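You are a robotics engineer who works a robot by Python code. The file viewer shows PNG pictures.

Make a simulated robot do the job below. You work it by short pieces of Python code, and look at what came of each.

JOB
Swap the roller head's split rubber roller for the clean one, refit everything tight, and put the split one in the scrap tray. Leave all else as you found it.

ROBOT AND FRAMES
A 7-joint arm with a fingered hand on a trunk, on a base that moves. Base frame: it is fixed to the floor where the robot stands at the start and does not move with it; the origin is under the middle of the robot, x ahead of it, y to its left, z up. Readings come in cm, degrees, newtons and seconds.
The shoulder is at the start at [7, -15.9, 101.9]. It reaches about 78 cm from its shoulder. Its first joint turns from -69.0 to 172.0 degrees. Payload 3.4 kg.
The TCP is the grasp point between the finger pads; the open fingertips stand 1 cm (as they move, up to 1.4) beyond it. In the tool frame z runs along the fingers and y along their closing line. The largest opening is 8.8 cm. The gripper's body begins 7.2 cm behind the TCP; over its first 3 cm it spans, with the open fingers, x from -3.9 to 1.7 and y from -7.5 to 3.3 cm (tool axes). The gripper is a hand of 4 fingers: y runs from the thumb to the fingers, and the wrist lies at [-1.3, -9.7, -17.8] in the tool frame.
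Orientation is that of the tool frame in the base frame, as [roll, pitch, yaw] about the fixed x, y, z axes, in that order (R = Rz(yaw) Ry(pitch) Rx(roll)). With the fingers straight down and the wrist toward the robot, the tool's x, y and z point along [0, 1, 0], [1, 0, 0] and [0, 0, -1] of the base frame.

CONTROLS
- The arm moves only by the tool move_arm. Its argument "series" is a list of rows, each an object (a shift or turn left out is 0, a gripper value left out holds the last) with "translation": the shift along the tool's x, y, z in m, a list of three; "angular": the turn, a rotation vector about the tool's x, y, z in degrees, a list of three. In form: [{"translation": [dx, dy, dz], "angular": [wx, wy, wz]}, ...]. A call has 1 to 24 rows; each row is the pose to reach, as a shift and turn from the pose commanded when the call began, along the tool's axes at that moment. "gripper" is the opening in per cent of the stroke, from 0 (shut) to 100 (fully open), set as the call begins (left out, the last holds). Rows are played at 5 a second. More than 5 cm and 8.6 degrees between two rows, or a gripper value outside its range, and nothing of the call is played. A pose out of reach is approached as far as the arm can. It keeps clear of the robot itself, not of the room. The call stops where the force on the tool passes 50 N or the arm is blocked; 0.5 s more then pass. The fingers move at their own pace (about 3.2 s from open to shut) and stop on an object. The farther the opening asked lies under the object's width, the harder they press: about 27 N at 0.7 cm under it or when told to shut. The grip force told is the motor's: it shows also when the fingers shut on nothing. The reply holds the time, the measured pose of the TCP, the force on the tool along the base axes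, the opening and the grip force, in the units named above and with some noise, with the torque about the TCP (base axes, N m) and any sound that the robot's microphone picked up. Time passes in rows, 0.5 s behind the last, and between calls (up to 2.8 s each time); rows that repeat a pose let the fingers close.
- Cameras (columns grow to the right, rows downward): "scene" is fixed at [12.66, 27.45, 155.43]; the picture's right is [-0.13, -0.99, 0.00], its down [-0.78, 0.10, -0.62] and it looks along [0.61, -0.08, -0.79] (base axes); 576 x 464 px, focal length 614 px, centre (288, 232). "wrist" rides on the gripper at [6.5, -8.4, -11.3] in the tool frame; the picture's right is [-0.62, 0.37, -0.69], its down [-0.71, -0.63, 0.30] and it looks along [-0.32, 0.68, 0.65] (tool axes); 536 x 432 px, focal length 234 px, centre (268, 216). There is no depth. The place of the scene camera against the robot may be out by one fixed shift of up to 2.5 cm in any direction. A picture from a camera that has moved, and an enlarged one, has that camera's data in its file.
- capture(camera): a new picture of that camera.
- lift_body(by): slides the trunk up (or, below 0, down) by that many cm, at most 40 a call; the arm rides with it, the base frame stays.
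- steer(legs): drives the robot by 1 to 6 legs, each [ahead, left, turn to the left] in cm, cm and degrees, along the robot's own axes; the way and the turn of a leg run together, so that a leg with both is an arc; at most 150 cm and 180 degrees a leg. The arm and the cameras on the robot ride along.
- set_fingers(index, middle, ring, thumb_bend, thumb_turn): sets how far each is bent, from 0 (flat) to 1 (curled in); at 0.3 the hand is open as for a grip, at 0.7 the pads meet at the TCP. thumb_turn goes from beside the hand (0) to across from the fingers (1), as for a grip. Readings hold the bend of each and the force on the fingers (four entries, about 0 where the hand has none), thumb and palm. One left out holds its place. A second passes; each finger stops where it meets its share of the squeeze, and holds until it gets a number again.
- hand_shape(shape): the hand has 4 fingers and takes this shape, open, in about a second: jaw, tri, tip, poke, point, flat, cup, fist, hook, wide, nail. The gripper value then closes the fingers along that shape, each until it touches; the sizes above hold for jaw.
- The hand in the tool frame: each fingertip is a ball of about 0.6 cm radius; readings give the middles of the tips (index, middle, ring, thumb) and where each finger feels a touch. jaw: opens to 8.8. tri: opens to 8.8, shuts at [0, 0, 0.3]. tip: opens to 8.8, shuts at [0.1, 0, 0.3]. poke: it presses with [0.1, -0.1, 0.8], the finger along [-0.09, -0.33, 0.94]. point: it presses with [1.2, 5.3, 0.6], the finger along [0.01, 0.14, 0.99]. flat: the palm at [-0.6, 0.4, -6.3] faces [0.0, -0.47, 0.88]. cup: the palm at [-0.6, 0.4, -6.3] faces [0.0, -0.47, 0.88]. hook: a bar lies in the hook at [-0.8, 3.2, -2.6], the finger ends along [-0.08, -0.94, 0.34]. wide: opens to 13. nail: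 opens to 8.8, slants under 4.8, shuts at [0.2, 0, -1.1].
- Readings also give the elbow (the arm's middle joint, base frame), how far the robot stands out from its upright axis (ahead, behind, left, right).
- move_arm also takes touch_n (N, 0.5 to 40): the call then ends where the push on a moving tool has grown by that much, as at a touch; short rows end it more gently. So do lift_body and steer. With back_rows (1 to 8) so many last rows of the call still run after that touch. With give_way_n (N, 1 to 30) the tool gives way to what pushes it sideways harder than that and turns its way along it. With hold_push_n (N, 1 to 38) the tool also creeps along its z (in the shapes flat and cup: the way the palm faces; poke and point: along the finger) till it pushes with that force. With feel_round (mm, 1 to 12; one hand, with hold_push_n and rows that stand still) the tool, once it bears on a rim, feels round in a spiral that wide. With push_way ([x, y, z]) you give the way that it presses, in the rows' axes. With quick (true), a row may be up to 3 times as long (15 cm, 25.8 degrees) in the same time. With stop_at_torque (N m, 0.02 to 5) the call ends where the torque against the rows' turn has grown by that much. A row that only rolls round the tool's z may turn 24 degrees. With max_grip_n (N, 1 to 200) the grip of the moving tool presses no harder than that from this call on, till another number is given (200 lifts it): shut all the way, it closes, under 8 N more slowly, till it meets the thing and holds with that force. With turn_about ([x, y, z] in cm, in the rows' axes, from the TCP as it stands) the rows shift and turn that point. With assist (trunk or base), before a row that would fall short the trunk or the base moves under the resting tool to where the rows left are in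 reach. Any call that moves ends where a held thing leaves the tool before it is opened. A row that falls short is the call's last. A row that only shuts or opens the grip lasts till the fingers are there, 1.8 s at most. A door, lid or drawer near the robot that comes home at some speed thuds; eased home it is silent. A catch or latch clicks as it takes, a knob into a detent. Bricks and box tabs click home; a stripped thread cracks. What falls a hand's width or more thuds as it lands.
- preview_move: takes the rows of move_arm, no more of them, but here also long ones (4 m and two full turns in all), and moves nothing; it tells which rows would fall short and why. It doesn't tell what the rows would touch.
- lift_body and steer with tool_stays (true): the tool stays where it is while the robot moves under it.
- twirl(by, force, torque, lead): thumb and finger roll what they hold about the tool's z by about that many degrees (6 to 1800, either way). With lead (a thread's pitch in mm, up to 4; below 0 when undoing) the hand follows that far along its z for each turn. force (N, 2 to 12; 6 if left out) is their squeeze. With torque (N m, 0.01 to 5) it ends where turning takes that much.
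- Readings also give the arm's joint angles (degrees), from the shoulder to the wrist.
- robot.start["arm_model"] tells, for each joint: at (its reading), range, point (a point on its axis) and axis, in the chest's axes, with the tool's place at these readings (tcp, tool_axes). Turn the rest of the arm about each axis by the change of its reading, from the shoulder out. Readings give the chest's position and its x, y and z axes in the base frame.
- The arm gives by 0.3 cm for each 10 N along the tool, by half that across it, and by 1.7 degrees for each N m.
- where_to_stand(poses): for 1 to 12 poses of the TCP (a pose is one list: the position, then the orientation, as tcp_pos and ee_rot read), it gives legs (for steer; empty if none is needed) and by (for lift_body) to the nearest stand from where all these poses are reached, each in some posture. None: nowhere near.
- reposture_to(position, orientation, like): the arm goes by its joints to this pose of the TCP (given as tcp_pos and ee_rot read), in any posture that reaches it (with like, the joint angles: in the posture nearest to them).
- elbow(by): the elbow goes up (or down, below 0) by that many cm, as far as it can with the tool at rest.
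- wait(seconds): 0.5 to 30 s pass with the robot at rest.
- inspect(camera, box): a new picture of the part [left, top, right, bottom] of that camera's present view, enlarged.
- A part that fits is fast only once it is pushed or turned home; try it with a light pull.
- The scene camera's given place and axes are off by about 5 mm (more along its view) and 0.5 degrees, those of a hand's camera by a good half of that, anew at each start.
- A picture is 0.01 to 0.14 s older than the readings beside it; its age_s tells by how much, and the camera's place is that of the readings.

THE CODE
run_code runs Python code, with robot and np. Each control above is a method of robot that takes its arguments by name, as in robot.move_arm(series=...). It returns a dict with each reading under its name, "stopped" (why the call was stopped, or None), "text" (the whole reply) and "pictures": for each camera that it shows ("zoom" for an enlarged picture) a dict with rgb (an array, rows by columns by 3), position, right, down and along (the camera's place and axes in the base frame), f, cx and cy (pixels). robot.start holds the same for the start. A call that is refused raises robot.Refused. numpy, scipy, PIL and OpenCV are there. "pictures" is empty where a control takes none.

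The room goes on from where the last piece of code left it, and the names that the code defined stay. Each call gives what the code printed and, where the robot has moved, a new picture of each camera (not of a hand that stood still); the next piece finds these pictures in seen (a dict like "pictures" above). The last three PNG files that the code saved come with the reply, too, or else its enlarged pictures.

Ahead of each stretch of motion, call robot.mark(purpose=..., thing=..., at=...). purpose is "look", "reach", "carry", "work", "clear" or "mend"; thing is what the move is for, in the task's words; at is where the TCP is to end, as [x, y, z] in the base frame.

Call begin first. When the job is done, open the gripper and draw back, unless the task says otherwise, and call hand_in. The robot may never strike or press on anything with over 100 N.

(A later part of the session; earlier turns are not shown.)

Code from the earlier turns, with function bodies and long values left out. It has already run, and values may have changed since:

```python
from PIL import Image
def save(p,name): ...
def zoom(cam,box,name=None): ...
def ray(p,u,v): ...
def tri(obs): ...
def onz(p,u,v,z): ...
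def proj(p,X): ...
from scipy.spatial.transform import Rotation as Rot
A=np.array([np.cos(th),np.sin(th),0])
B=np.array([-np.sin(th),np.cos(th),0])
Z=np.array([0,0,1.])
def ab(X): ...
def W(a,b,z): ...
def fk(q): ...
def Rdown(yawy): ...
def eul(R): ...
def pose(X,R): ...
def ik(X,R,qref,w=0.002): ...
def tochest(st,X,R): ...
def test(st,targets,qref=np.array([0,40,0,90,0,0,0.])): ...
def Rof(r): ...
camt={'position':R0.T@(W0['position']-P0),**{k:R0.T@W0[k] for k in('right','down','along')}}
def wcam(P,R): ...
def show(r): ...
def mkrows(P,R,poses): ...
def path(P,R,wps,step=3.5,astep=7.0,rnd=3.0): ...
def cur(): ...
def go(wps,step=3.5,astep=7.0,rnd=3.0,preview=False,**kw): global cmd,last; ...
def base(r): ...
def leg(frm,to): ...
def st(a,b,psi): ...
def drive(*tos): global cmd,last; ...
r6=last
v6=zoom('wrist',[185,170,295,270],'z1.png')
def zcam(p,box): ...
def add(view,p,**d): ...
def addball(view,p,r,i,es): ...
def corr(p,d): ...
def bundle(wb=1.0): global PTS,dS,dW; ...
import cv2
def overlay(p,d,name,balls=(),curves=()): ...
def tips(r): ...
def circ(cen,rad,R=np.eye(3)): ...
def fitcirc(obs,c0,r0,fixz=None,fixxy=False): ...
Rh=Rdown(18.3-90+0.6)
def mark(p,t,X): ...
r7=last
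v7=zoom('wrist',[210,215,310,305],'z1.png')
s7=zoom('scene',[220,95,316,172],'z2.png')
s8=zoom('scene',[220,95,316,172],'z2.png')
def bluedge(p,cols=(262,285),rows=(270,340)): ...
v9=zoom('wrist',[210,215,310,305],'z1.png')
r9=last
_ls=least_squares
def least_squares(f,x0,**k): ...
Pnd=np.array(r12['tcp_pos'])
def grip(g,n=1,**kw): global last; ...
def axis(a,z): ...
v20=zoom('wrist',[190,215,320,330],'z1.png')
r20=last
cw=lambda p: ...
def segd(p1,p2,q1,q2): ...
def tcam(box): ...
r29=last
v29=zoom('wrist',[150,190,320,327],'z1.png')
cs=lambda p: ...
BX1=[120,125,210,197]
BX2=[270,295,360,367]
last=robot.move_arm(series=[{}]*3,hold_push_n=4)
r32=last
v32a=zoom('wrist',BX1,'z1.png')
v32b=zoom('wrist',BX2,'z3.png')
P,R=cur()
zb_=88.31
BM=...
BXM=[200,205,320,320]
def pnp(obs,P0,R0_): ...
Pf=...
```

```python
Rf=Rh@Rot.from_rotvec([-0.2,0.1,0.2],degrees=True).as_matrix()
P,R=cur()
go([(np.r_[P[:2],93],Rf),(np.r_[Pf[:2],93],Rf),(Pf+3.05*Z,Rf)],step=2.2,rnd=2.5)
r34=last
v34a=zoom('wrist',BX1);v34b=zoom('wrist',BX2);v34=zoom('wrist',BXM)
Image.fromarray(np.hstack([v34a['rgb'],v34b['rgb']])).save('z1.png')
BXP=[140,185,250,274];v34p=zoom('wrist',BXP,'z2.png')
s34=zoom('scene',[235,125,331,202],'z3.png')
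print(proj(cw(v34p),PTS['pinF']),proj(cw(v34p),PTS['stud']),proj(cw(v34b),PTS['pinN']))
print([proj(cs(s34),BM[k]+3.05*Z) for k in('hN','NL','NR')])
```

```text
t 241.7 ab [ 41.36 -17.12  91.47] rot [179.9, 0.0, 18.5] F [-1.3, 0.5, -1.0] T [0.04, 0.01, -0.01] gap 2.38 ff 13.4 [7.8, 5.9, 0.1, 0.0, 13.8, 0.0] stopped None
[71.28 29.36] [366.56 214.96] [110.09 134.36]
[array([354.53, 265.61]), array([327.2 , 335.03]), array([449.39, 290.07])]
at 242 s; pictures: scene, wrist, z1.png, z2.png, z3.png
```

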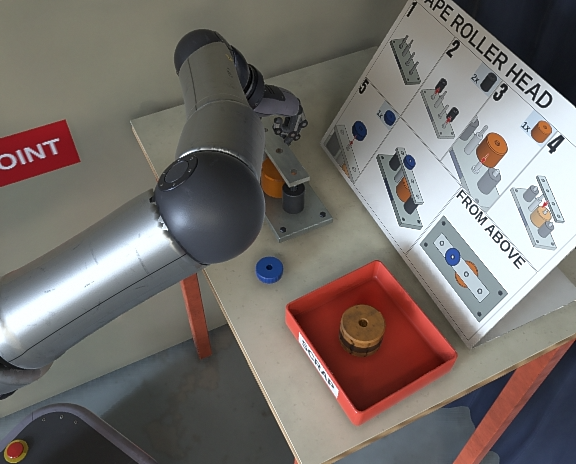

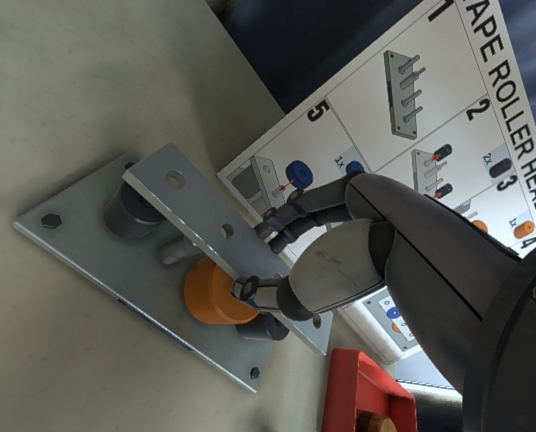

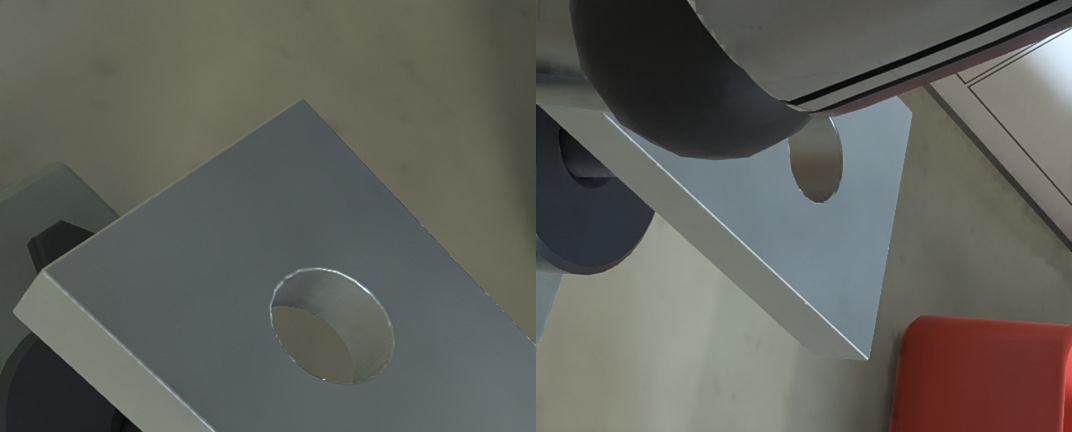

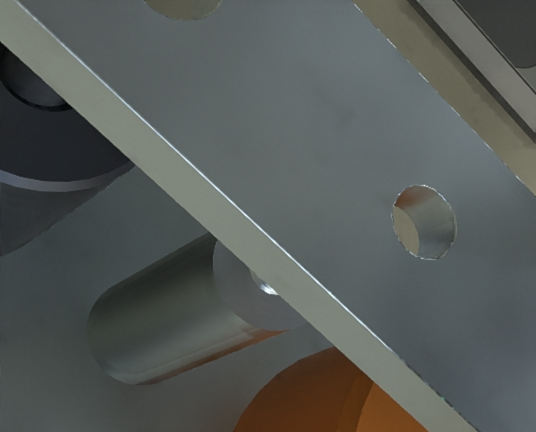

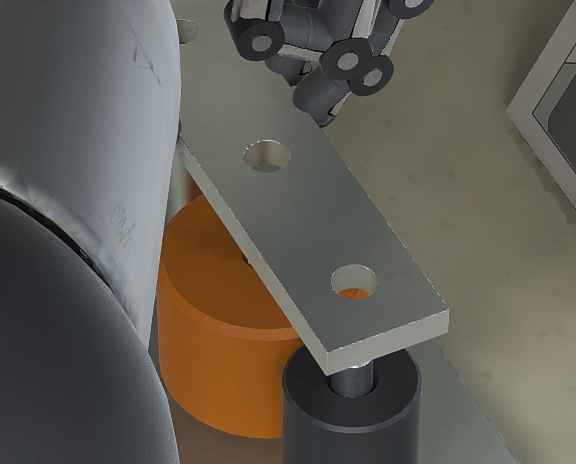

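```python
for n,o in {'hN':[(cs(s34),354.5,282),(cw(v34b),280,157)],'hS':[(cs(s34),181,31),(cw(v34p),424,222)],'NL':[(cs(s34),327,352),(cw(v34b),333,359)],'NR':[(cs(s34),448,308),(cw(v34b),377,113)]}.items():
    x,e=tri(o);print(n,ab(x)-ab(BM[n]),np.round(e,2))
Pf2,Rf2=pnp([(BX1,BM['FL'],(45,269),.5),(BX1,BM['FR'],(303,99),.5),(BX1,BM['hF'],(333,326),1),(BXP,BM['hS'],(424,222),1),(BX2,BM['hN'],(280,157),1),(BX2,BM['NL'],(333,359),.5),(BX2,BM['NR'],(377,113),.5)],axis(41.5,88.7),Rh)
print('now',ab(r34['tcp_pos']),Rot.from_matrix(Rh.T@Rof(r34)).as_rotvec(degrees=True))
a_=zoom('wrist',[10,185,100,257]);b_=zoom('wrist',[210,337,300,409])
print(proj(cw(a_),PTS['boltFL']),proj(cw(b_),PTS['boltNL'])+[536,0])
Image.fromarray(np.hstack([a_['rgb'],b_['rgb']])).save('z1.png')
```

```text
hN [-0.28  0.16  2.8 ] [0.03 0.03]
hS [-0.34  0.15  2.84] [0.02 0.02]
NL [-0.26  0.13  2.79] [0.01 0.01]
NR [-0.29  0.18  2.79] [0.02 0.02]
pnp [ 41.49 -17.11  88.72] [-0.58 -0.08  0.59] res [-0.73  0.03  0.78  0.14  0.77 -0.38 -1.23  0.82  0.37 -0.71  0.26  1.37 -0.56 -0.92]
now [ 41.36 -17.12  91.47] [-0.1 -0.   0.4]
[236.55 205.05] [805.   215.47]
at 242 s; pictures: z1.png
```

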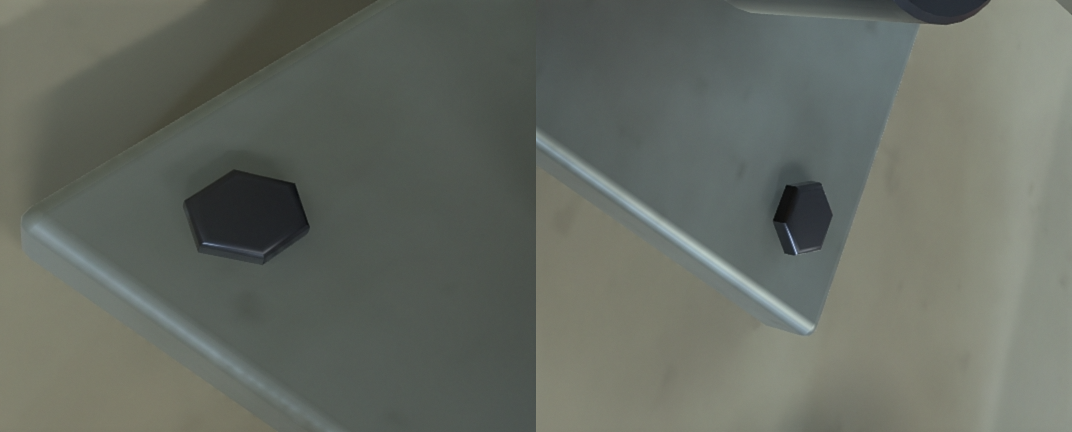

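```python
print([ab(p['position']) for p in (v34a,v34b,v34p,a_,b_)],ab(wcam(np.array(r34['tcp_pos']),Rof(r34))['position']))
print([Rof(rr).T@(p['position']-np.array(rr['tcp_pos'])) for rr,p in ((r6,v6),(r7,v7),(r9,v9),(r20,v20),(r29,v29),(r34,v34a),(r32,v32a))],camt['position'])
BM['hR']=np.r_[PTS['pinR'][:2],zb_];cb=axis(41.55,zb_)
def joint(wobs,sobs,fobs):
    def res(x):
        Rb_=Rot.from_rotvec(x[3]*A+x[4]*B+x[5]*Z,degrees=True).as_matrix();T=lambda X:cb+Rb_@(X-cb)+x[0]*A+x[1]*B+x[2]*Z
        o=[proj(corr(p,dW+x[6:]),T(BM[n]))-uv for p,n,uv in wobs]+[proj(cs(p),T(BM[n]))-uv for p,n,uv in sobs]+[proj(corr(p,dW+x[6:]),PTS[n])-uv for p,n,uv in fobs]
        return np.r_[np.concatenate(o)/1.2,x[6:9]/0.12,x[9:]/0.12]
    s=_ls(res,np.r_[0,0,2.8,np.zeros(9)]);print(s.x,np.abs(s.fun).max(),np.sqrt(np.diag(np.linalg.inv(s.jac.T@s.jac)))[:6]);return s.x
xj=joint([(v34a,'FL',(45,269)),(v34a,'FR',(303,99)),(v34a,'hF',(333,326)),(v34p,'hS',(424,222)),(v34b,'hN',(280,157)),(v34b,'NL',(333,359)),(v34b,'NR',(377,113))],[(s34,'hN',(354.5,282)),(s34,'hR',(267.5,156)),(s34,'NL',(327,352)),(s34,'NR',(448,308))],[(a_,'boltFL',(247,211)),(b_,'boltNL',(273,215.5))])
```

```text
[array([ 47.69,  -8.62, 102.83]), array([ 47.69,  -8.62, 102.83]), array([ 47.69,  -8.62, 102.83]), array([ 47.69,  -8.62, 102.83]), array([ 47.69,  -8.62, 102.83])] [ 47.92  -8.76 102.83]
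[array([  6.42,  -8.37, -11.58]), array([  6.59,  -8.42, -11.5 ]), array([  6.54,  -8.39, -11.42]), array([  6.58,  -8.42, -11.45]), array([  6.52,  -8.39, -11.58]), array([  6.36,  -8.46, -11.37]), array([  6.56,  -8.49, -11.43])] [  6.59  -8.32 -11.37]
[-0.26  0.14  2.78  0.46 -0.08  0.02 -0.03 -0.09 -0.06 -0.07 -0.05 -0.02] 1.9693485720888286 [0.02 0.02 0.03 0.32 0.14 0.1 ]
at 242 s; pictures: none, as the robot has not moved
```

```python
P,R=cur();P1=P+0.25*A-0.13*B
mark('work','top bar onto its pins',P1-2.8*Z)
go([(P1,R),(P1-1.45*Z,R)],step=0.16,rnd=0.02,touch_n=4)
v35a=zoom('wrist',BX1);v35b=zoom('wrist',BX2)
Image.fromarray(np.hstack([v35a['rgb'],v35b['rgb']])).save('z1.png')
v35p=zoom('wrist',BXP,'z2.png')
s35=zoom('scene',[235,125,331,202],'z3.png')
print([proj(cs(s35),BM[k]+1.33*Z) for k in('hR','hN','NL','NR')])
```

```text
t 244.7 ab [ 41.6  -17.18  90.08] rot [179.8, -0.1, 18.5] F [-0.4, -0.2, -0.5] T [0.0, -0.03, -0.02] gap 2.4 ff 14.2 [8.1, 5.7, 0.0, 0.0, 14.0, 0.1] stopped None
[array([266.99, 190.42]), array([353.31, 316.23]), array([326.39, 385.39]), array([446.7 , 340.59])]
at 245 s; pictures: scene, wrist, z1.png, z2.png, z3.png
```

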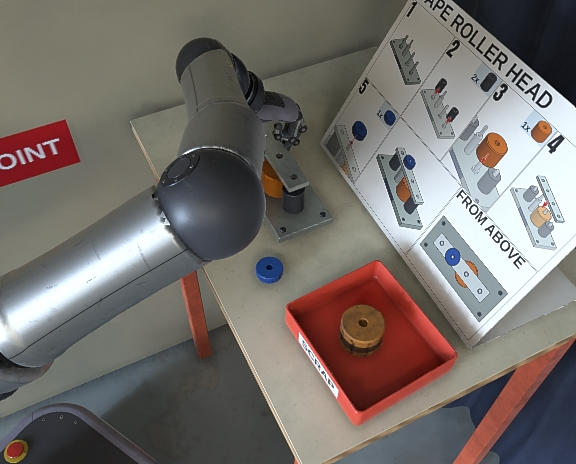

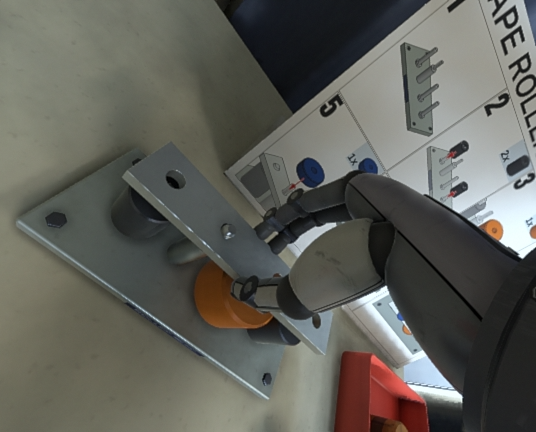

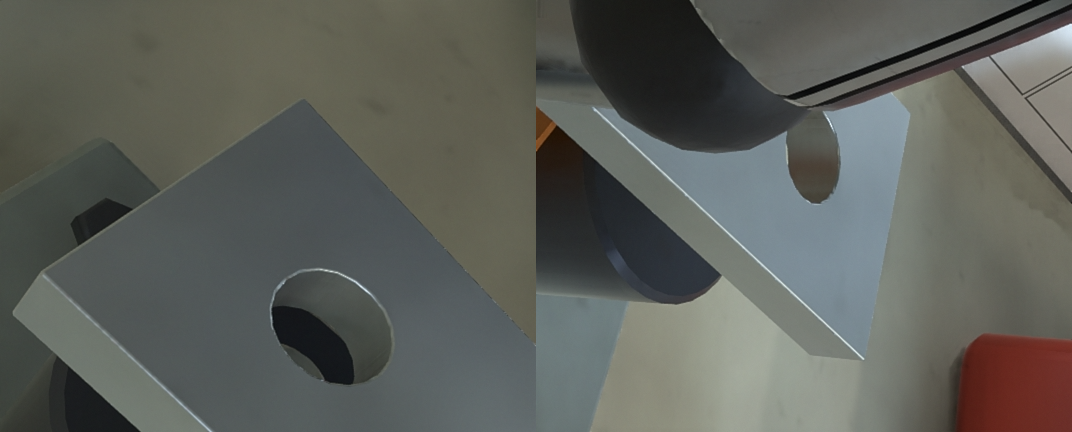

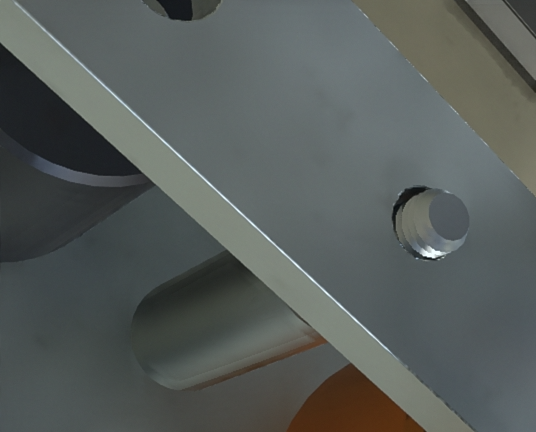

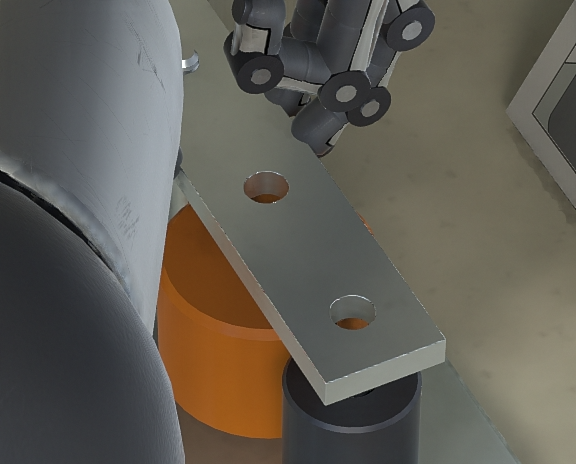

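```python
P,R=cur()
go([(P-1.8*Z,R)],step=0.15,touch_n=5)
v36a=zoom('wrist',BX1);v36b=zoom('wrist',BX2)
Image.fromarray(np.hstack([v36a['rgb'],v36b['rgb']])).save('z1.png')
s36=zoom('scene',[235,125,331,202],'z3.png')
print([proj(cs(s36),BM[k]) for k in('hR','hN','NL','NR')])
```

```text
t 248.1 ab [ 41.7  -17.22  88.65] rot [179.8, -0.1, 18.5] F [0.1, -0.2, 0.8] T [0.0, 0.0, -0.02] gap 2.41 ff 13.5 [8.5, 6.0, 0.1, 0.0, 14.2, 0.1] stopped stopped in row 14: the force on the tool changed by as much as was asked; the commanded pose now lies on the row's line, as far along as the tool got
[array([267.09, 228.87]), array([352.4 , 354.32]), array([325.79, 423.26]), array([444.68, 378.59])]
at 248 s; pictures: scene, wrist, z1.png, z3.png
```

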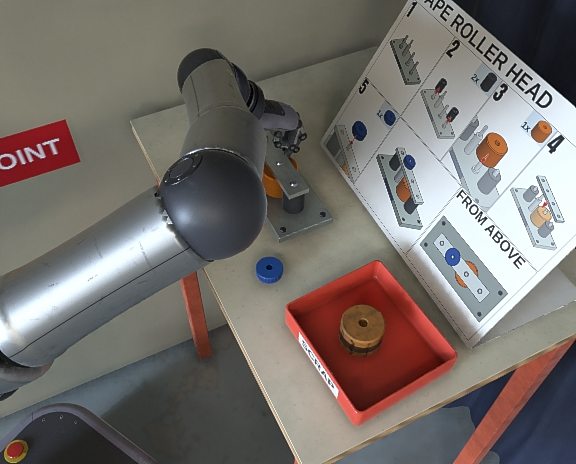

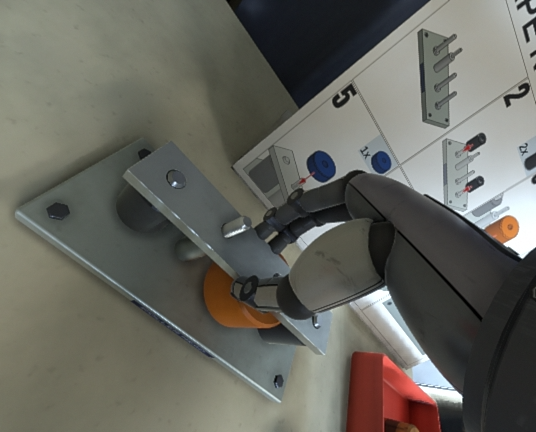

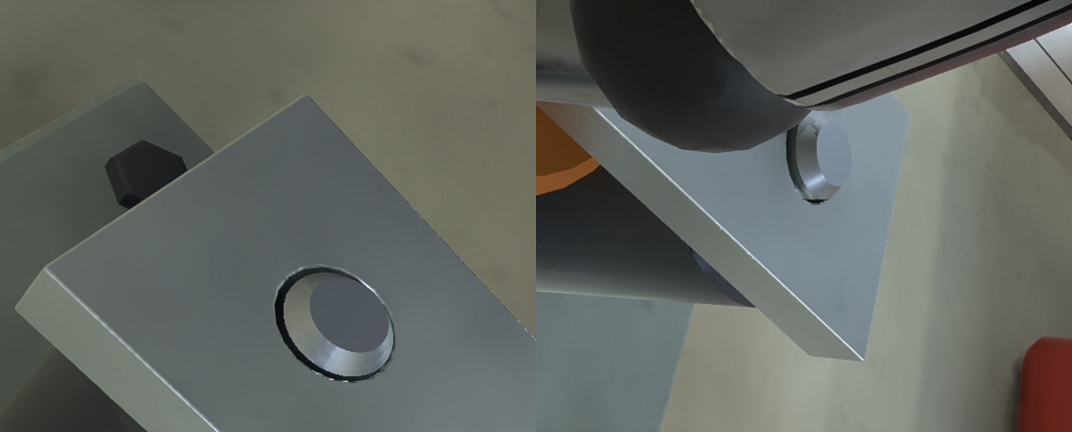

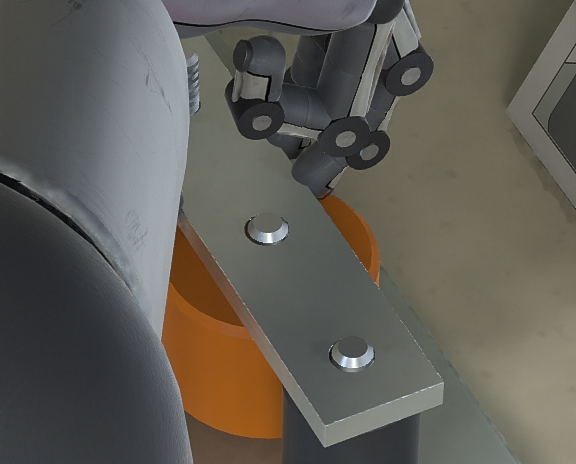

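```python
BXN=[210,215,310,305]
sn=zoom('scene',[222,232,318,309],'z2.png')
P,R=cur()
mark('clear','top bar of the roller head',P+4*Z)
grip(56)
mark('reach','blue thumb nut',Pnd)
go([(P+4.5*Z,Rh),(np.r_[Pnd[:2],93],Rh),(Pnd+4.5*Z,Rh)],step=3.2,rnd=2.5)
last=robot.hand_shape(shape='tip');cmd=None
go([(Pnd-0.05*Z,Rh)],step=1.2,gripper=55)
v37=zoom('wrist',BXN,'z1.png')
s37=zoom('scene',[225,105,321,182],'z3.png')
```

```text
t 249.7 ab [ 41.69 -17.24  88.62] rot [179.8, -0.1, 18.5] F [0.5, 0.5, -0.1] T [0.0, 0.0, 0.0] gap 5.05 ff 0.2 [0.0, 0.0, 0.0, 0.0, 0.0, 0.0] stopped None
[[0.72, 2.99, 0.26], [-0.8, 2.94, 0.23], [-2.17, -0.63, -4.68], [-0.02, -3.2, 0.29]] None
t 252.1 ab [25.89 -8.77 87.89] rot [180.0, -0.1, 19.0] F [-0.1, 0.1, -0.4] T [0.02, 0.05, 0.01] gap 4.96 ff 0.0 [0.0, 0.0, 0.0, 0.1, 0.0, 0.1] stopped None
t 254.6 ab [25.99 -8.84 83.8 ] rot [179.9, -0.1, 19.0] F [-1.0, 0.6, 0.7] T [0.02, 0.01, 0.0] gap 5.0 ff 0.1 [0.0, 0.0, 0.0, 0.0, 0.0, 0.0] stopped None
at 255 s; pictures: scene, wrist, z2.png, z1.png, z3.png
```

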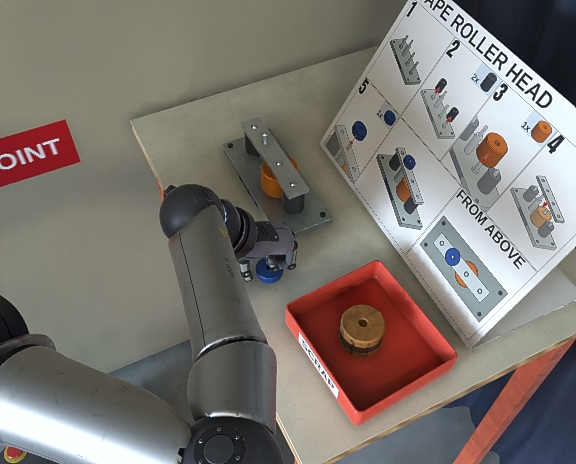

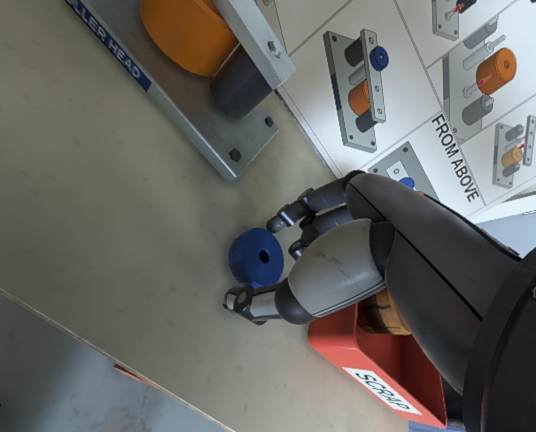

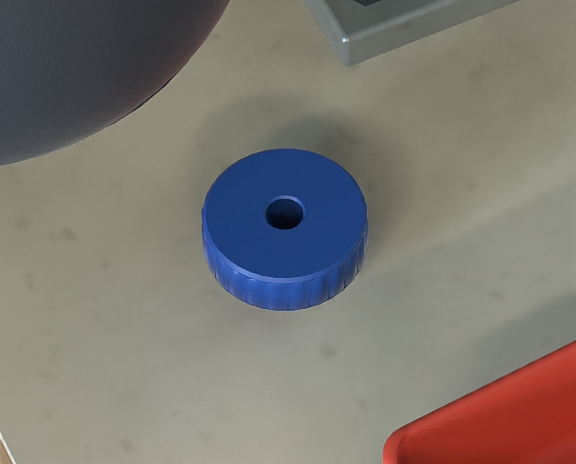

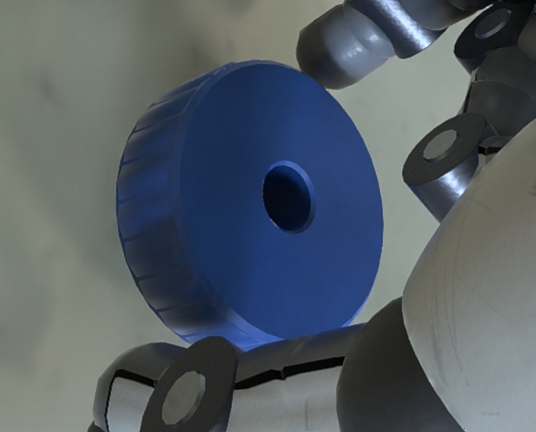

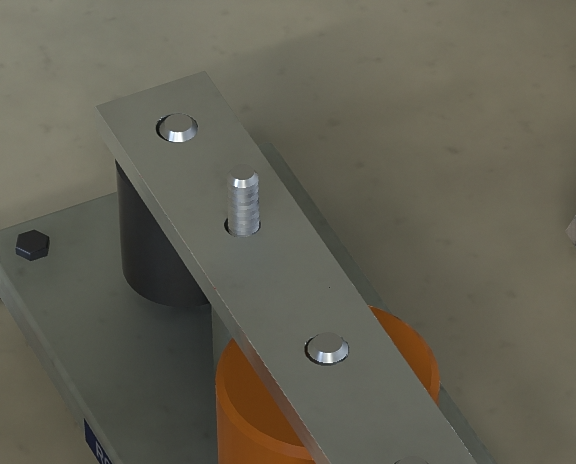

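```python
P,R=cur()
go([(P-0.1*Z,R)],gripper=0,max_grip_n=14)
grip(0,2)
v38=zoom('wrist',BXN);r38=last
Pst=np.r_[PTS['stud'][:2],92.6]
mark('carry','blue thumb nut',np.r_[Pst[:2],90.6])
P,R=cur()
go([(np.r_[P[:2],94],Rh),(Pst+1.6*Z,Rh),(Pst,Rh)],step=3.2,rnd=3)
r39=last
v39=zoom('wrist',BXN)
Image.fromarray(np.hstack([v38['rgb'],v39['rgb']])).save('z1.png')
v39b=zoom('wrist',[150,175,260,264],'z2.png');print(proj(cw(v39b),PTS['pinF']))
s39=zoom('scene',[220,90,316,167],'z3.png');print(proj(cs(s39),Pst+0.1*Z))
```

```text
t 256.4 ab [25.91 -8.8  83.65] rot [180.0, -0.1, 19.0] F [1.2, 0.1, -0.2] T [-0.01, -0.01, -0.03] gap 3.08 ff 14.0 [13.3, 0.0, 0.1, 0.1, 13.1, 0.1] stopped None
t 257.0 ab [25.9  -8.8  83.65] rot [180.0, -0.1, 19.0] F [0.3, -0.2, -0.1] T [0.0, 0.01, 0.0] gap 3.08 ff 14.3 [13.4, 0.0, 0.0, 0.1, 13.3, 0.0] stopped None
[[0.13, 2.11, 0.32], [-0.71, -0.21, -4.9], [-2.11, -0.49, -5.42], [0.06, -2.33, 0.17]] [[0.09, 1.82, 0.29], None, None, [-0.07, -1.85, 0.18]]
t 259.9 ab [ 44.37 -16.83  92.82] rot [-179.8, 0.0, 19.0] F [0.3, 0.5, 0.6] T [0.04, 0.04, 0.04] gap 3.09 ff 14.1 [14.2, 0.0, 0.0, 0.0, 14.3, 0.0] stopped None
[180.4  266.64]
[268.88 184.07]
at 260 s; pictures: scene, wrist, z1.png, z2.png, z3.png
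```

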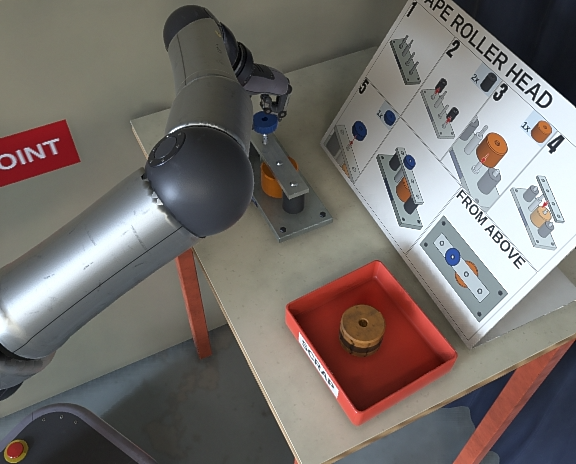

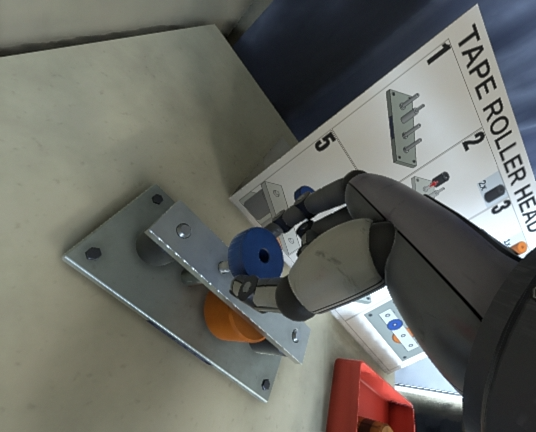

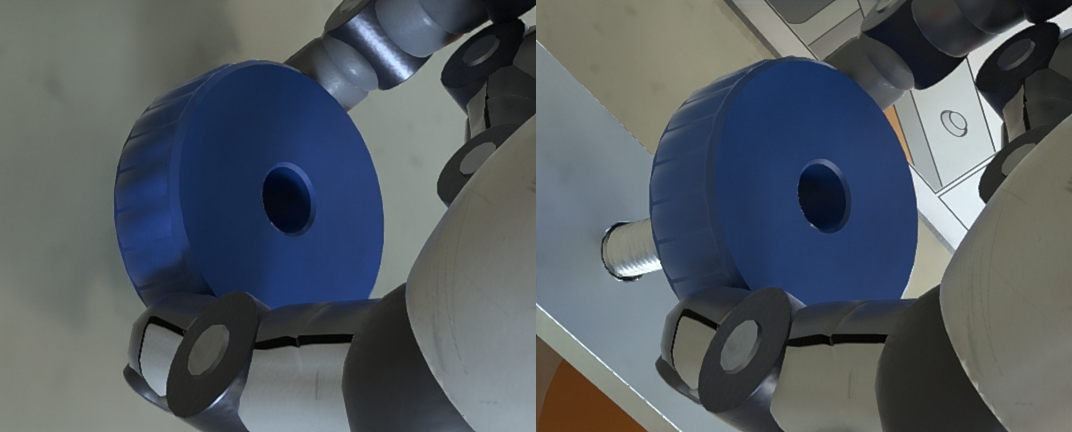

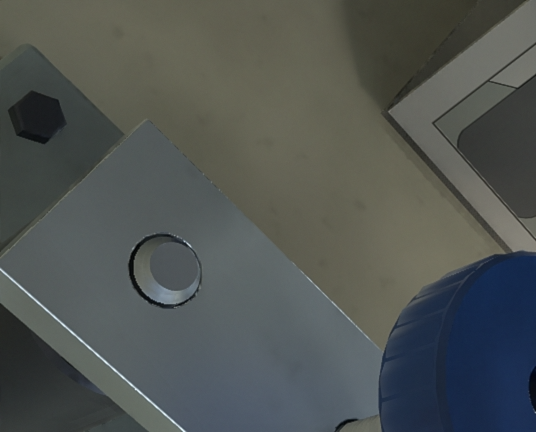

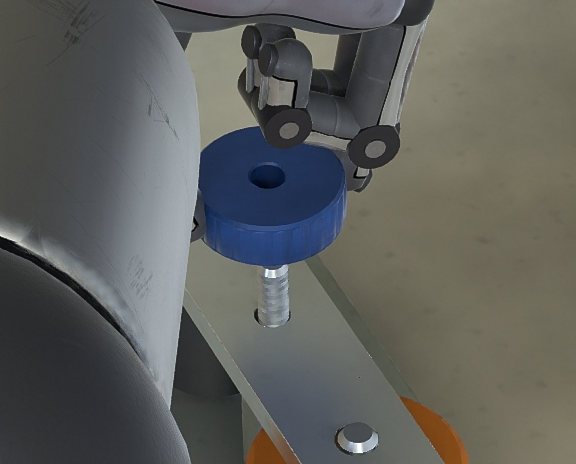

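```python
q=cw(v39b);o,d=ray(q,174,266);sh=(PTS['pinF']-o)-((PTS['pinF']-o)@d)*d;print('cam shift',sh@A,sh@B,sh[2])
q=cw(v39);q['position']=q['position']+sh
x,e=tri([(cs(s39),267,175),(q,289,196)]);print(ab(x),np.round(e,2),ab(PTS['stud']))
overlay(s39,dS,'z1.png',[],[circ(x,1.8),circ(x-1.25*Z,1.88),circ(x,0.44)])
x2=x-sh
overlay(v39,dW,'z2.png',[],[circ(x2,1.8),circ(x2-1.25*Z,1.88),circ(x2,0.44)])
```

```text
cam shift -0.0661772485474979 -0.04232473675834236 0.034025768961662095
[ 44.39 -16.72  92.95] [0.02 0.02] [ 44.34 -16.75  90.14]
at 260 s; pictures: z1.png, z2.png
```

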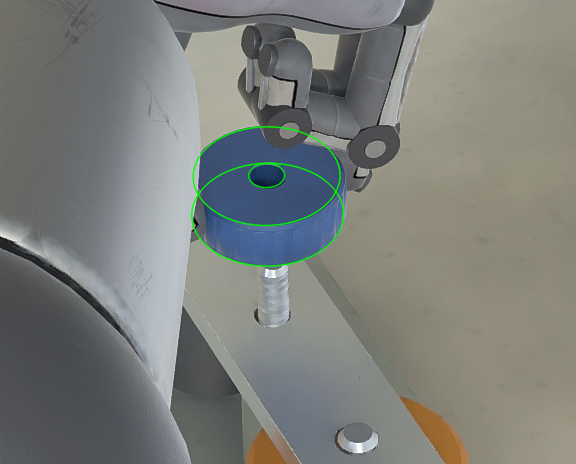

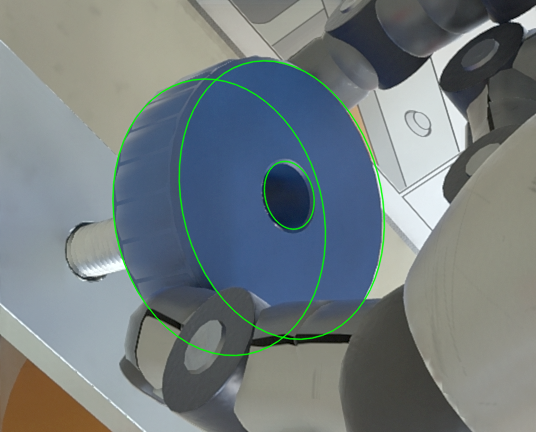

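```python
P,R=cur()
go([(P-2.7*Z-0.04*A,R)],step=0.17,touch_n=3.5)
v40=zoom('wrist',BXN,'z1.png')
s40=zoom('scene',[220,95,316,172],'z2.png')
```

```text
t 263.8 ab [ 44.28 -16.87  90.53] rot [-179.9, 0.0, 19.0] F [0.6, 0.5, 0.8] T [-0.04, 0.0, 0.01] gap 3.09 ff 14.1 [14.5, 0.0, 0.0, 0.0, 14.5, 0.0] stopped stopped in row 17: the force on the tool changed by as much as was asked; the commanded pose now lies on the row's line, as far along as the tool got
at 264 s; pictures: scene, wrist, z1.png, z2.png
```

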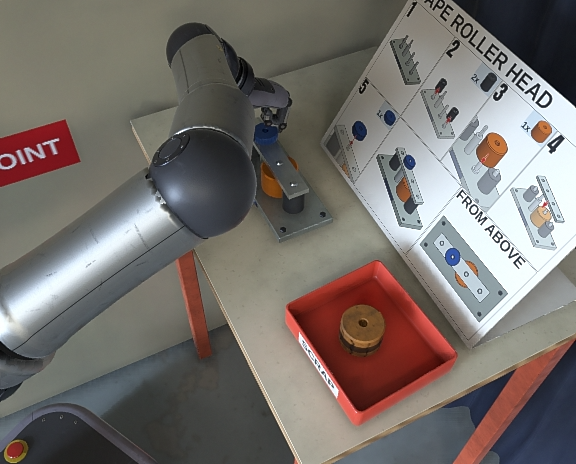

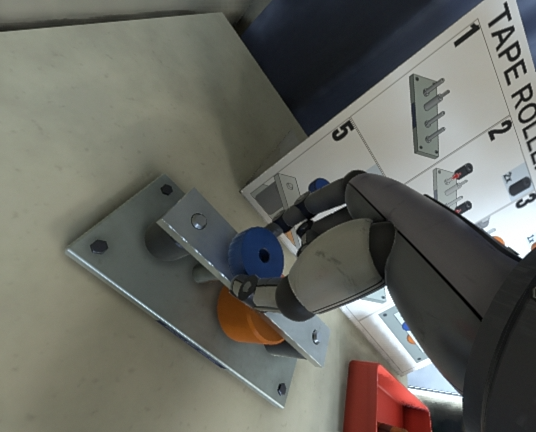

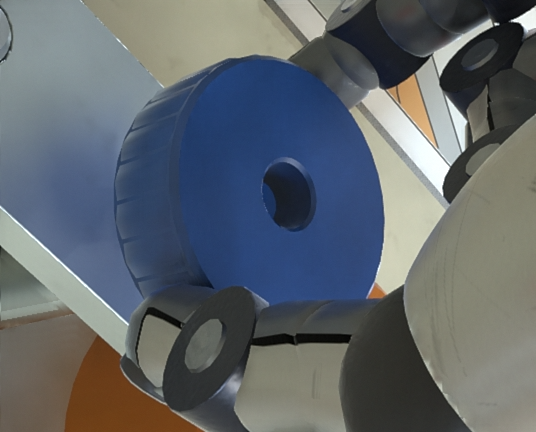

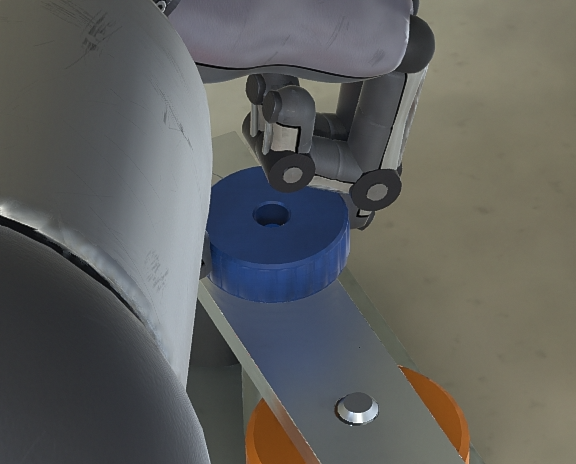

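```python
mark('work','blue thumb nut',np.r_[Pst[:2],90.0])
last=robot.twirl(by=1800,force=8,lead=1.25,torque=0.3);cmd=None;print(last['text']);print(ab(last['tcp_pos']))
v41=zoom('wrist',BXN,'z1.png')
s41=zoom('scene',[220,95,316,172],'z2.png')
```

```text
t: 323.1
tcp_pos: [82.42, 20.89, 90.23]
ee_rot: [-179.8, 0.0, 19.0]
contact_force: [-0.5, -0.1, -1.1]
torque: [-0.02, -0.01, -0.02]
finger_gap: 4.07
finger_force: 0.1
shape: tip
bend: [0.52, 0.96, 0.97, 0.5, 0.99]
finger forces: [0.1, 0.0, 0.0, 0.0, 0.0, 0.0]
fingertips: [[0.05, 2.56, 0.33], [-0.68, -0.23, -4.28], [-2.17, -0.41, -4.87], [0.14, -2.83, 0.09]]
joint angles: [127.5, 34.3, 50.8, 97.2, -99.5, -68.5, 90.3]
elbow: [49.32, 29.32, 115.44]
trunk travel left (down, up): [-64.3, 19.7]
robot x, y, heading: [49.18, 70.39, -41.9]
stands out: [61.8, 25.9, 25.4, 37.6]
chest position: [49.14, 69.74, 102.06]
chest axes: [[0.7455, -0.6665, -0.0008], [0.6665, 0.7455, 0.0011], [-0.0002, -0.0013, 1.0]]
stops so far: 1
fingers rolled: 1094.0
strokes: 30
[ 44.36 -16.89  90.23]
at 323 s; pictures: scene, wrist, z1.png, z2.png
```

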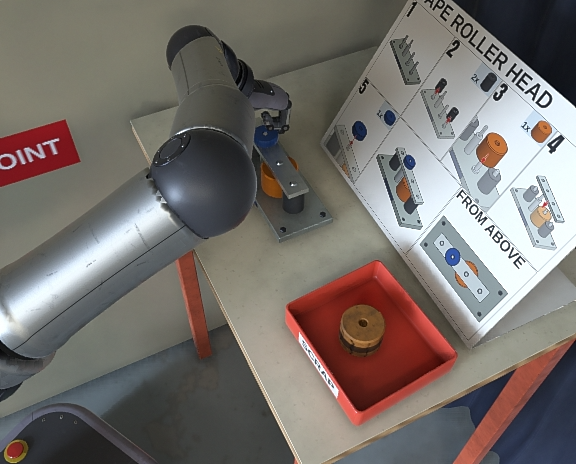

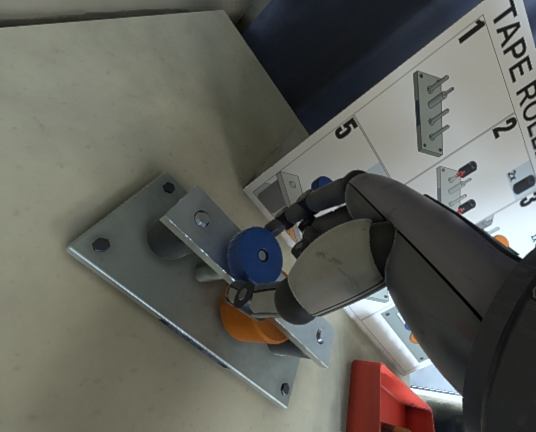

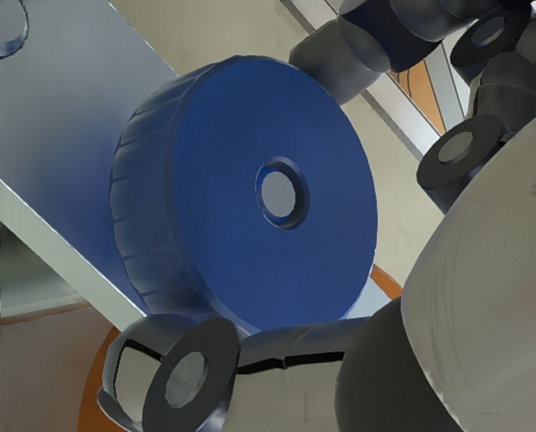

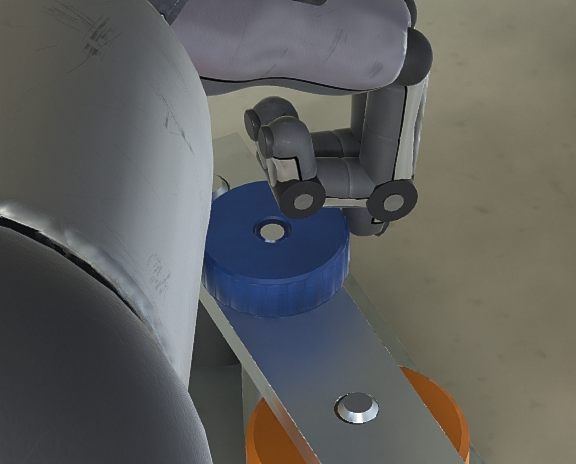

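```python
def edge(s_):
    pr=bluedge(s_,rows=(272,282));g=np.linalg.norm(np.diff(pr,axis=0),axis=1);g=np.maximum(g-3,0);return (g*np.arange(len(g))).sum()/g.sum()
print(edge(s7),edge(s8),edge(s41))
P,R=cur()
go([(P-0.22*Z+0.06*B,R)],max_grip_n=200)
last=robot.twirl(by=720,force=8,lead=1.25,torque=0.3);cmd=None;print(last['text']);print(ab(last['tcp_pos']))
v42=zoom('wrist',BXN,'z1.png')
s42=zoom('scene',[220,95,316,172],'z2.png');print(edge(s42))
```

```text
6.028526898820439 3.723214522179899 6.139506347300542
t 324.0 ab [ 44.31 -16.69  89.96] rot [-179.8, 0.0, 19.0] F [0.2, 0.0, 0.4] T [0.02, 0.04, 0.03] gap 4.15 ff 0.1 [0.1, 0.0, 0.0, 0.0, 0.0, 0.1] stopped None
t: 346.4
tcp_pos: [82.56, 20.91, 89.89]
ee_rot: [-179.7, 0.0, -34.6]
contact_force: [0.6, -0.5, -0.1]
mean force: [-0.18, -0.76, 0.15]
torque: [0.03, -0.01, 0.02]
finger_gap: 4.18
finger_force: 0.2
shape: tip
bend: [0.51, 0.94, 0.96, 0.51, 1.0]
finger forces: [0.1, 0.1, 0.1, 0.0, 0.0, 0.0]
fingertips: [[0.06, 2.68, 0.33], [-0.68, -0.28, -4.17], [-2.14, -0.6, -4.78], [-0.12, -2.8, 0.33]]
joint angles: [122.0, 14.4, 46.4, 72.2, -78.6, -92.7, 125.6]
elbow: [58.41, 33.47, 114.77]
trunk travel left (down, up): [-64.3, 19.7]
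robot x, y, heading: [49.19, 70.39, -41.9]
stands out: [64.7, 25.9, 25.4, 28.6]
chest position: [49.18, 69.75, 102.06]
chest axes: [[0.7456, -0.6664, -0.001], [0.6664, 0.7456, 0.0008], [0.0002, -0.0012, 1.0]]
stops so far: 1
fingers rolled: 72.0
strokes: 4
stopped: the twist at the wrist rose to the torque asked for
[ 44.5  -16.92  89.89]
5.925550868502517
at 346 s; pictures: scene, wrist, z1.png, z2.png
```

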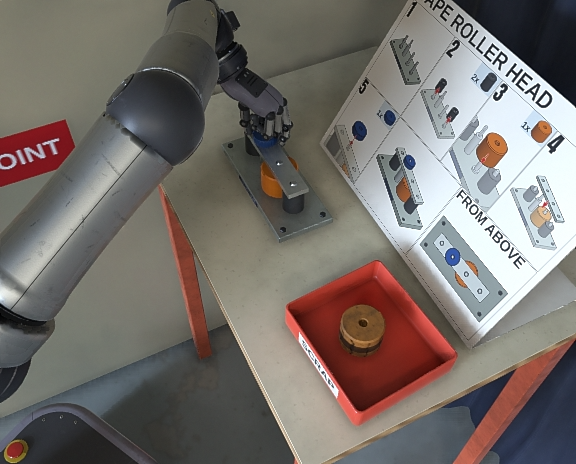

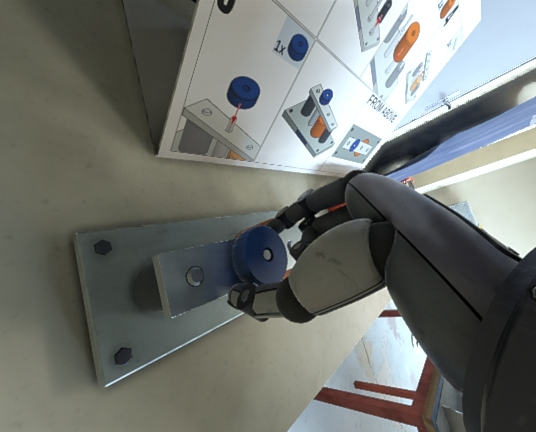

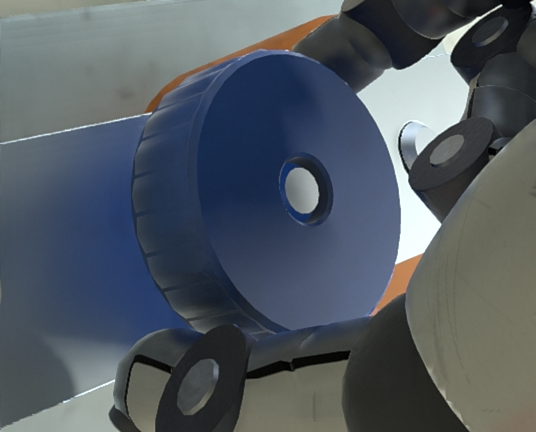

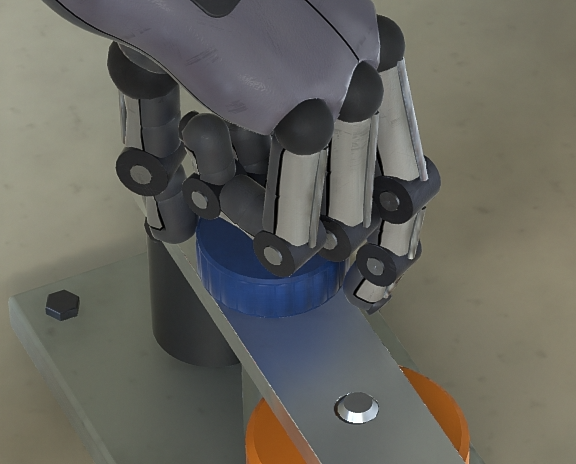

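```python
from scipy.ndimage import gaussian_filter
s43=np.mean([zoom('scene',[220,95,316,172])['rgb'].astype(float) for _ in range(3)],0)
def edges(im,c0,c1,lo,hi,ch):
    im=np.asarray(im,float);g=np.abs(np.diff(gaussian_filter(im@np.array(ch),(0.8,0.5)),axis=0));o=[]
    for u in range(c0,c1):
        v0=int(round(lo+52*(np.sqrt(1-((u-273)/76)**2)-1)));s=g[v0:v0+hi,u];k=int(np.clip(np.argmax(s),1,hi-2))
        o.append(v0+k+0.5*(s[k-1]-s[k+1])/(s[k-1]-2*s[k]+s[k+1]))
    return np.array(o)
ims=[s7['rgb'],s41['rgb'],s43]
for c0,c1,lo,hi,ch in [(222,322,274,7,[0,0,1]),(222,322,311,11,[1,0,0])]:
    E=[edges(i,c0,c1,lo,hi,ch) for i in ims];print([(round(float(np.median(e-E[0])),3),round(float(np.mean(np.clip(e-E[0],-1,1))),3)) for e in E[1:]])
big=[cv2.resize((255*(np.asarray(i,float)[245:330,190:356]/160).clip(0,1)).astype(np.uint8),None,fx=4,fy=4,interpolation=cv2.INTER_CUBIC) for i in ims]
Image.fromarray(np.vstack(big)).save('z1.png')
```

```text
[(0.109, 0.121), (0.071, 0.025)]
[(0.099, 0.171), (0.14, 0.175)]
at 346 s; pictures: z1.png
```

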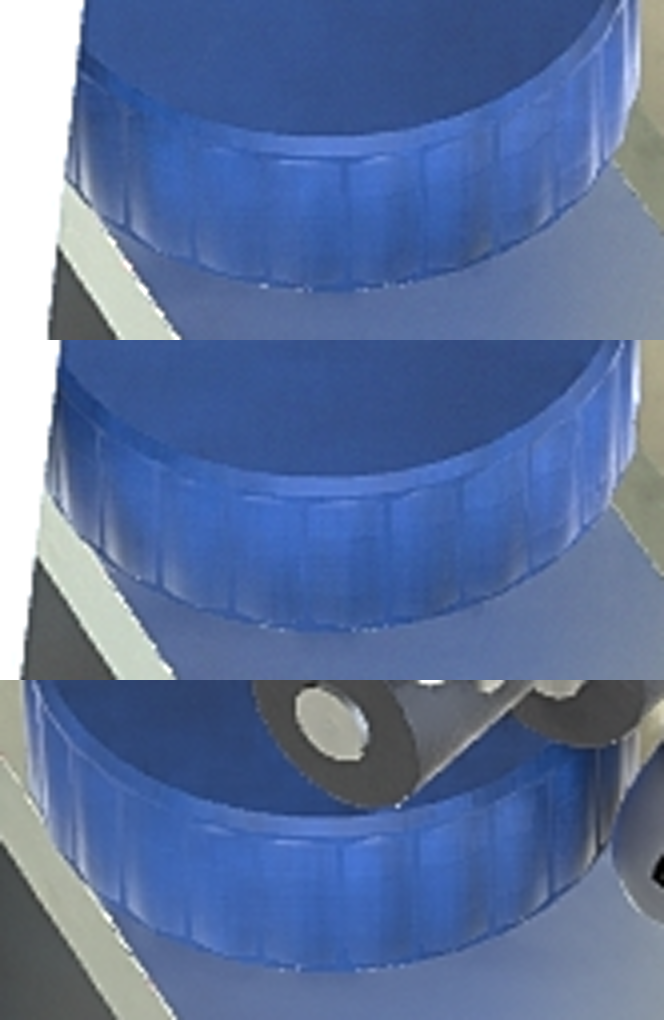

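```python
P,R=cur();Pe=W(45,8,103)
mark('clear','roller head',Pe)
go([(P+8*Z,R),(Pe,Rh)],step=4,astep=8,gripper=100)
print(last['text'])
f1=zoom('scene',[205,105,355,250],'z1.png')
f2=zoom('scene',[250,240,480,464],'z2.png')
f3=zoom('wrist',[190,125,310,235],'z3.png')
```

```text
t 349.0 ab [ 44.81   8.15 102.97] rot [179.8, -0.2, 19.1] F [-0.6, 0.7, -0.2] T [-0.01, 0.0, -0.01] gap 7.77 ff 0.1 [0.1, 0.1, 0.0, 0.1, 0.1, 0.0] stopped None
t: 349.0
tcp_pos: [74.98, 44.81, 102.97]
ee_rot: [179.8, -0.2, 19.1]
contact_force: [-0.6, 0.7, -0.2]
torque: [-0.01, 0.0, -0.01]
finger_gap: 7.77
finger_force: 0.1
shape: tip
bend: [0.31, 0.93, 0.95, 0.34, 0.98]
finger forces: [0.1, 0.1, 0.0, 0.1, 0.1, 0.0]
fingertips: [[-0.02, 4.9, 0.2], [-0.78, -0.34, -4.05], [-2.16, -0.58, -4.63], [-0.04, -4.99, 0.11]]
joint angles: [152.6, 26.7, 72.2, 122.1, -70.1, -90.7, 112.5]
elbow: [46.62, 37.23, 125.07]
joints allow a turn about the tool's z of: [120.0, -260.0]
trunk travel left (down, up): [-64.3, 19.7]
robot x, y, heading: [49.19, 70.39, -41.9]
stands out: [41.2, 25.9, 25.4, 32.6]
chest position: [48.99, 69.73, 101.92]
chest axes: [[0.7456, -0.6664, -0.0002], [0.6664, 0.7456, 0.0009], [-0.0005, -0.0008, 1.0]]
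stops so far: 1
at 350 s; pictures: scene, wrist, z1.png, z2.png, z3.png
```

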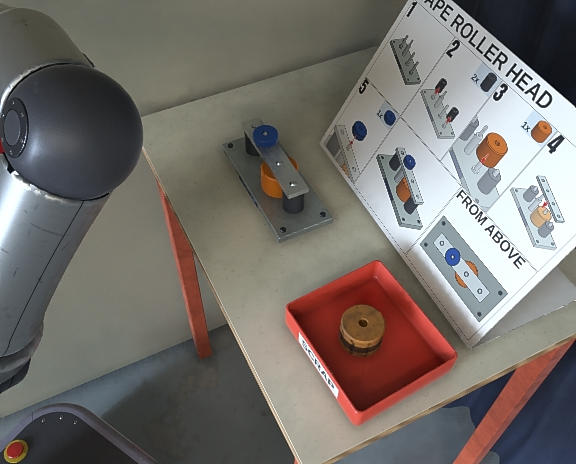

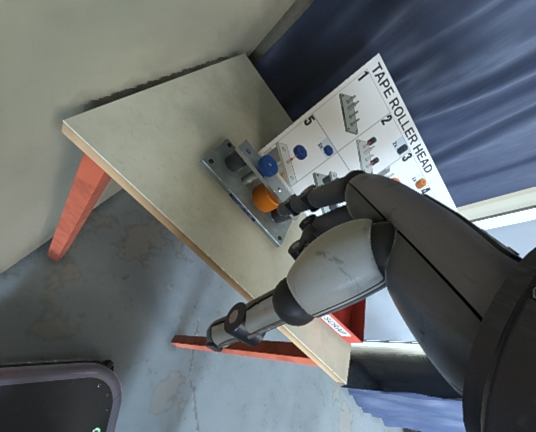

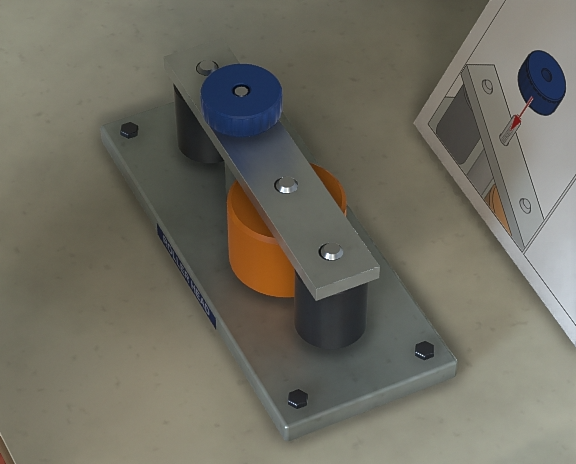

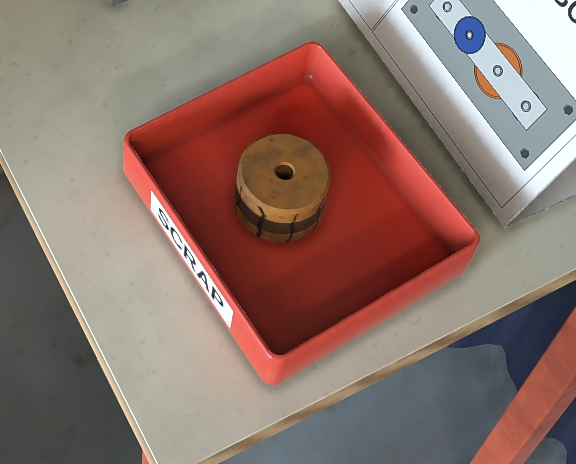

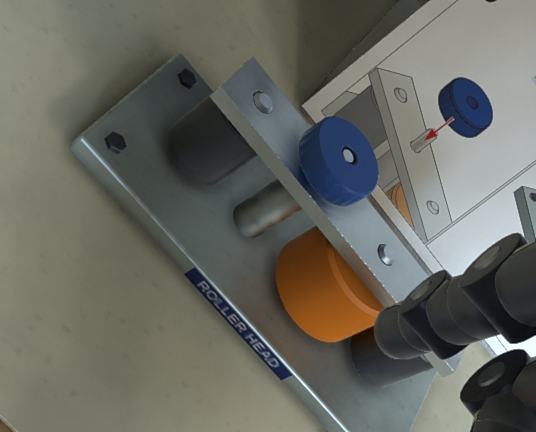

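Request:
hand_in()

```text
Handed in.
```

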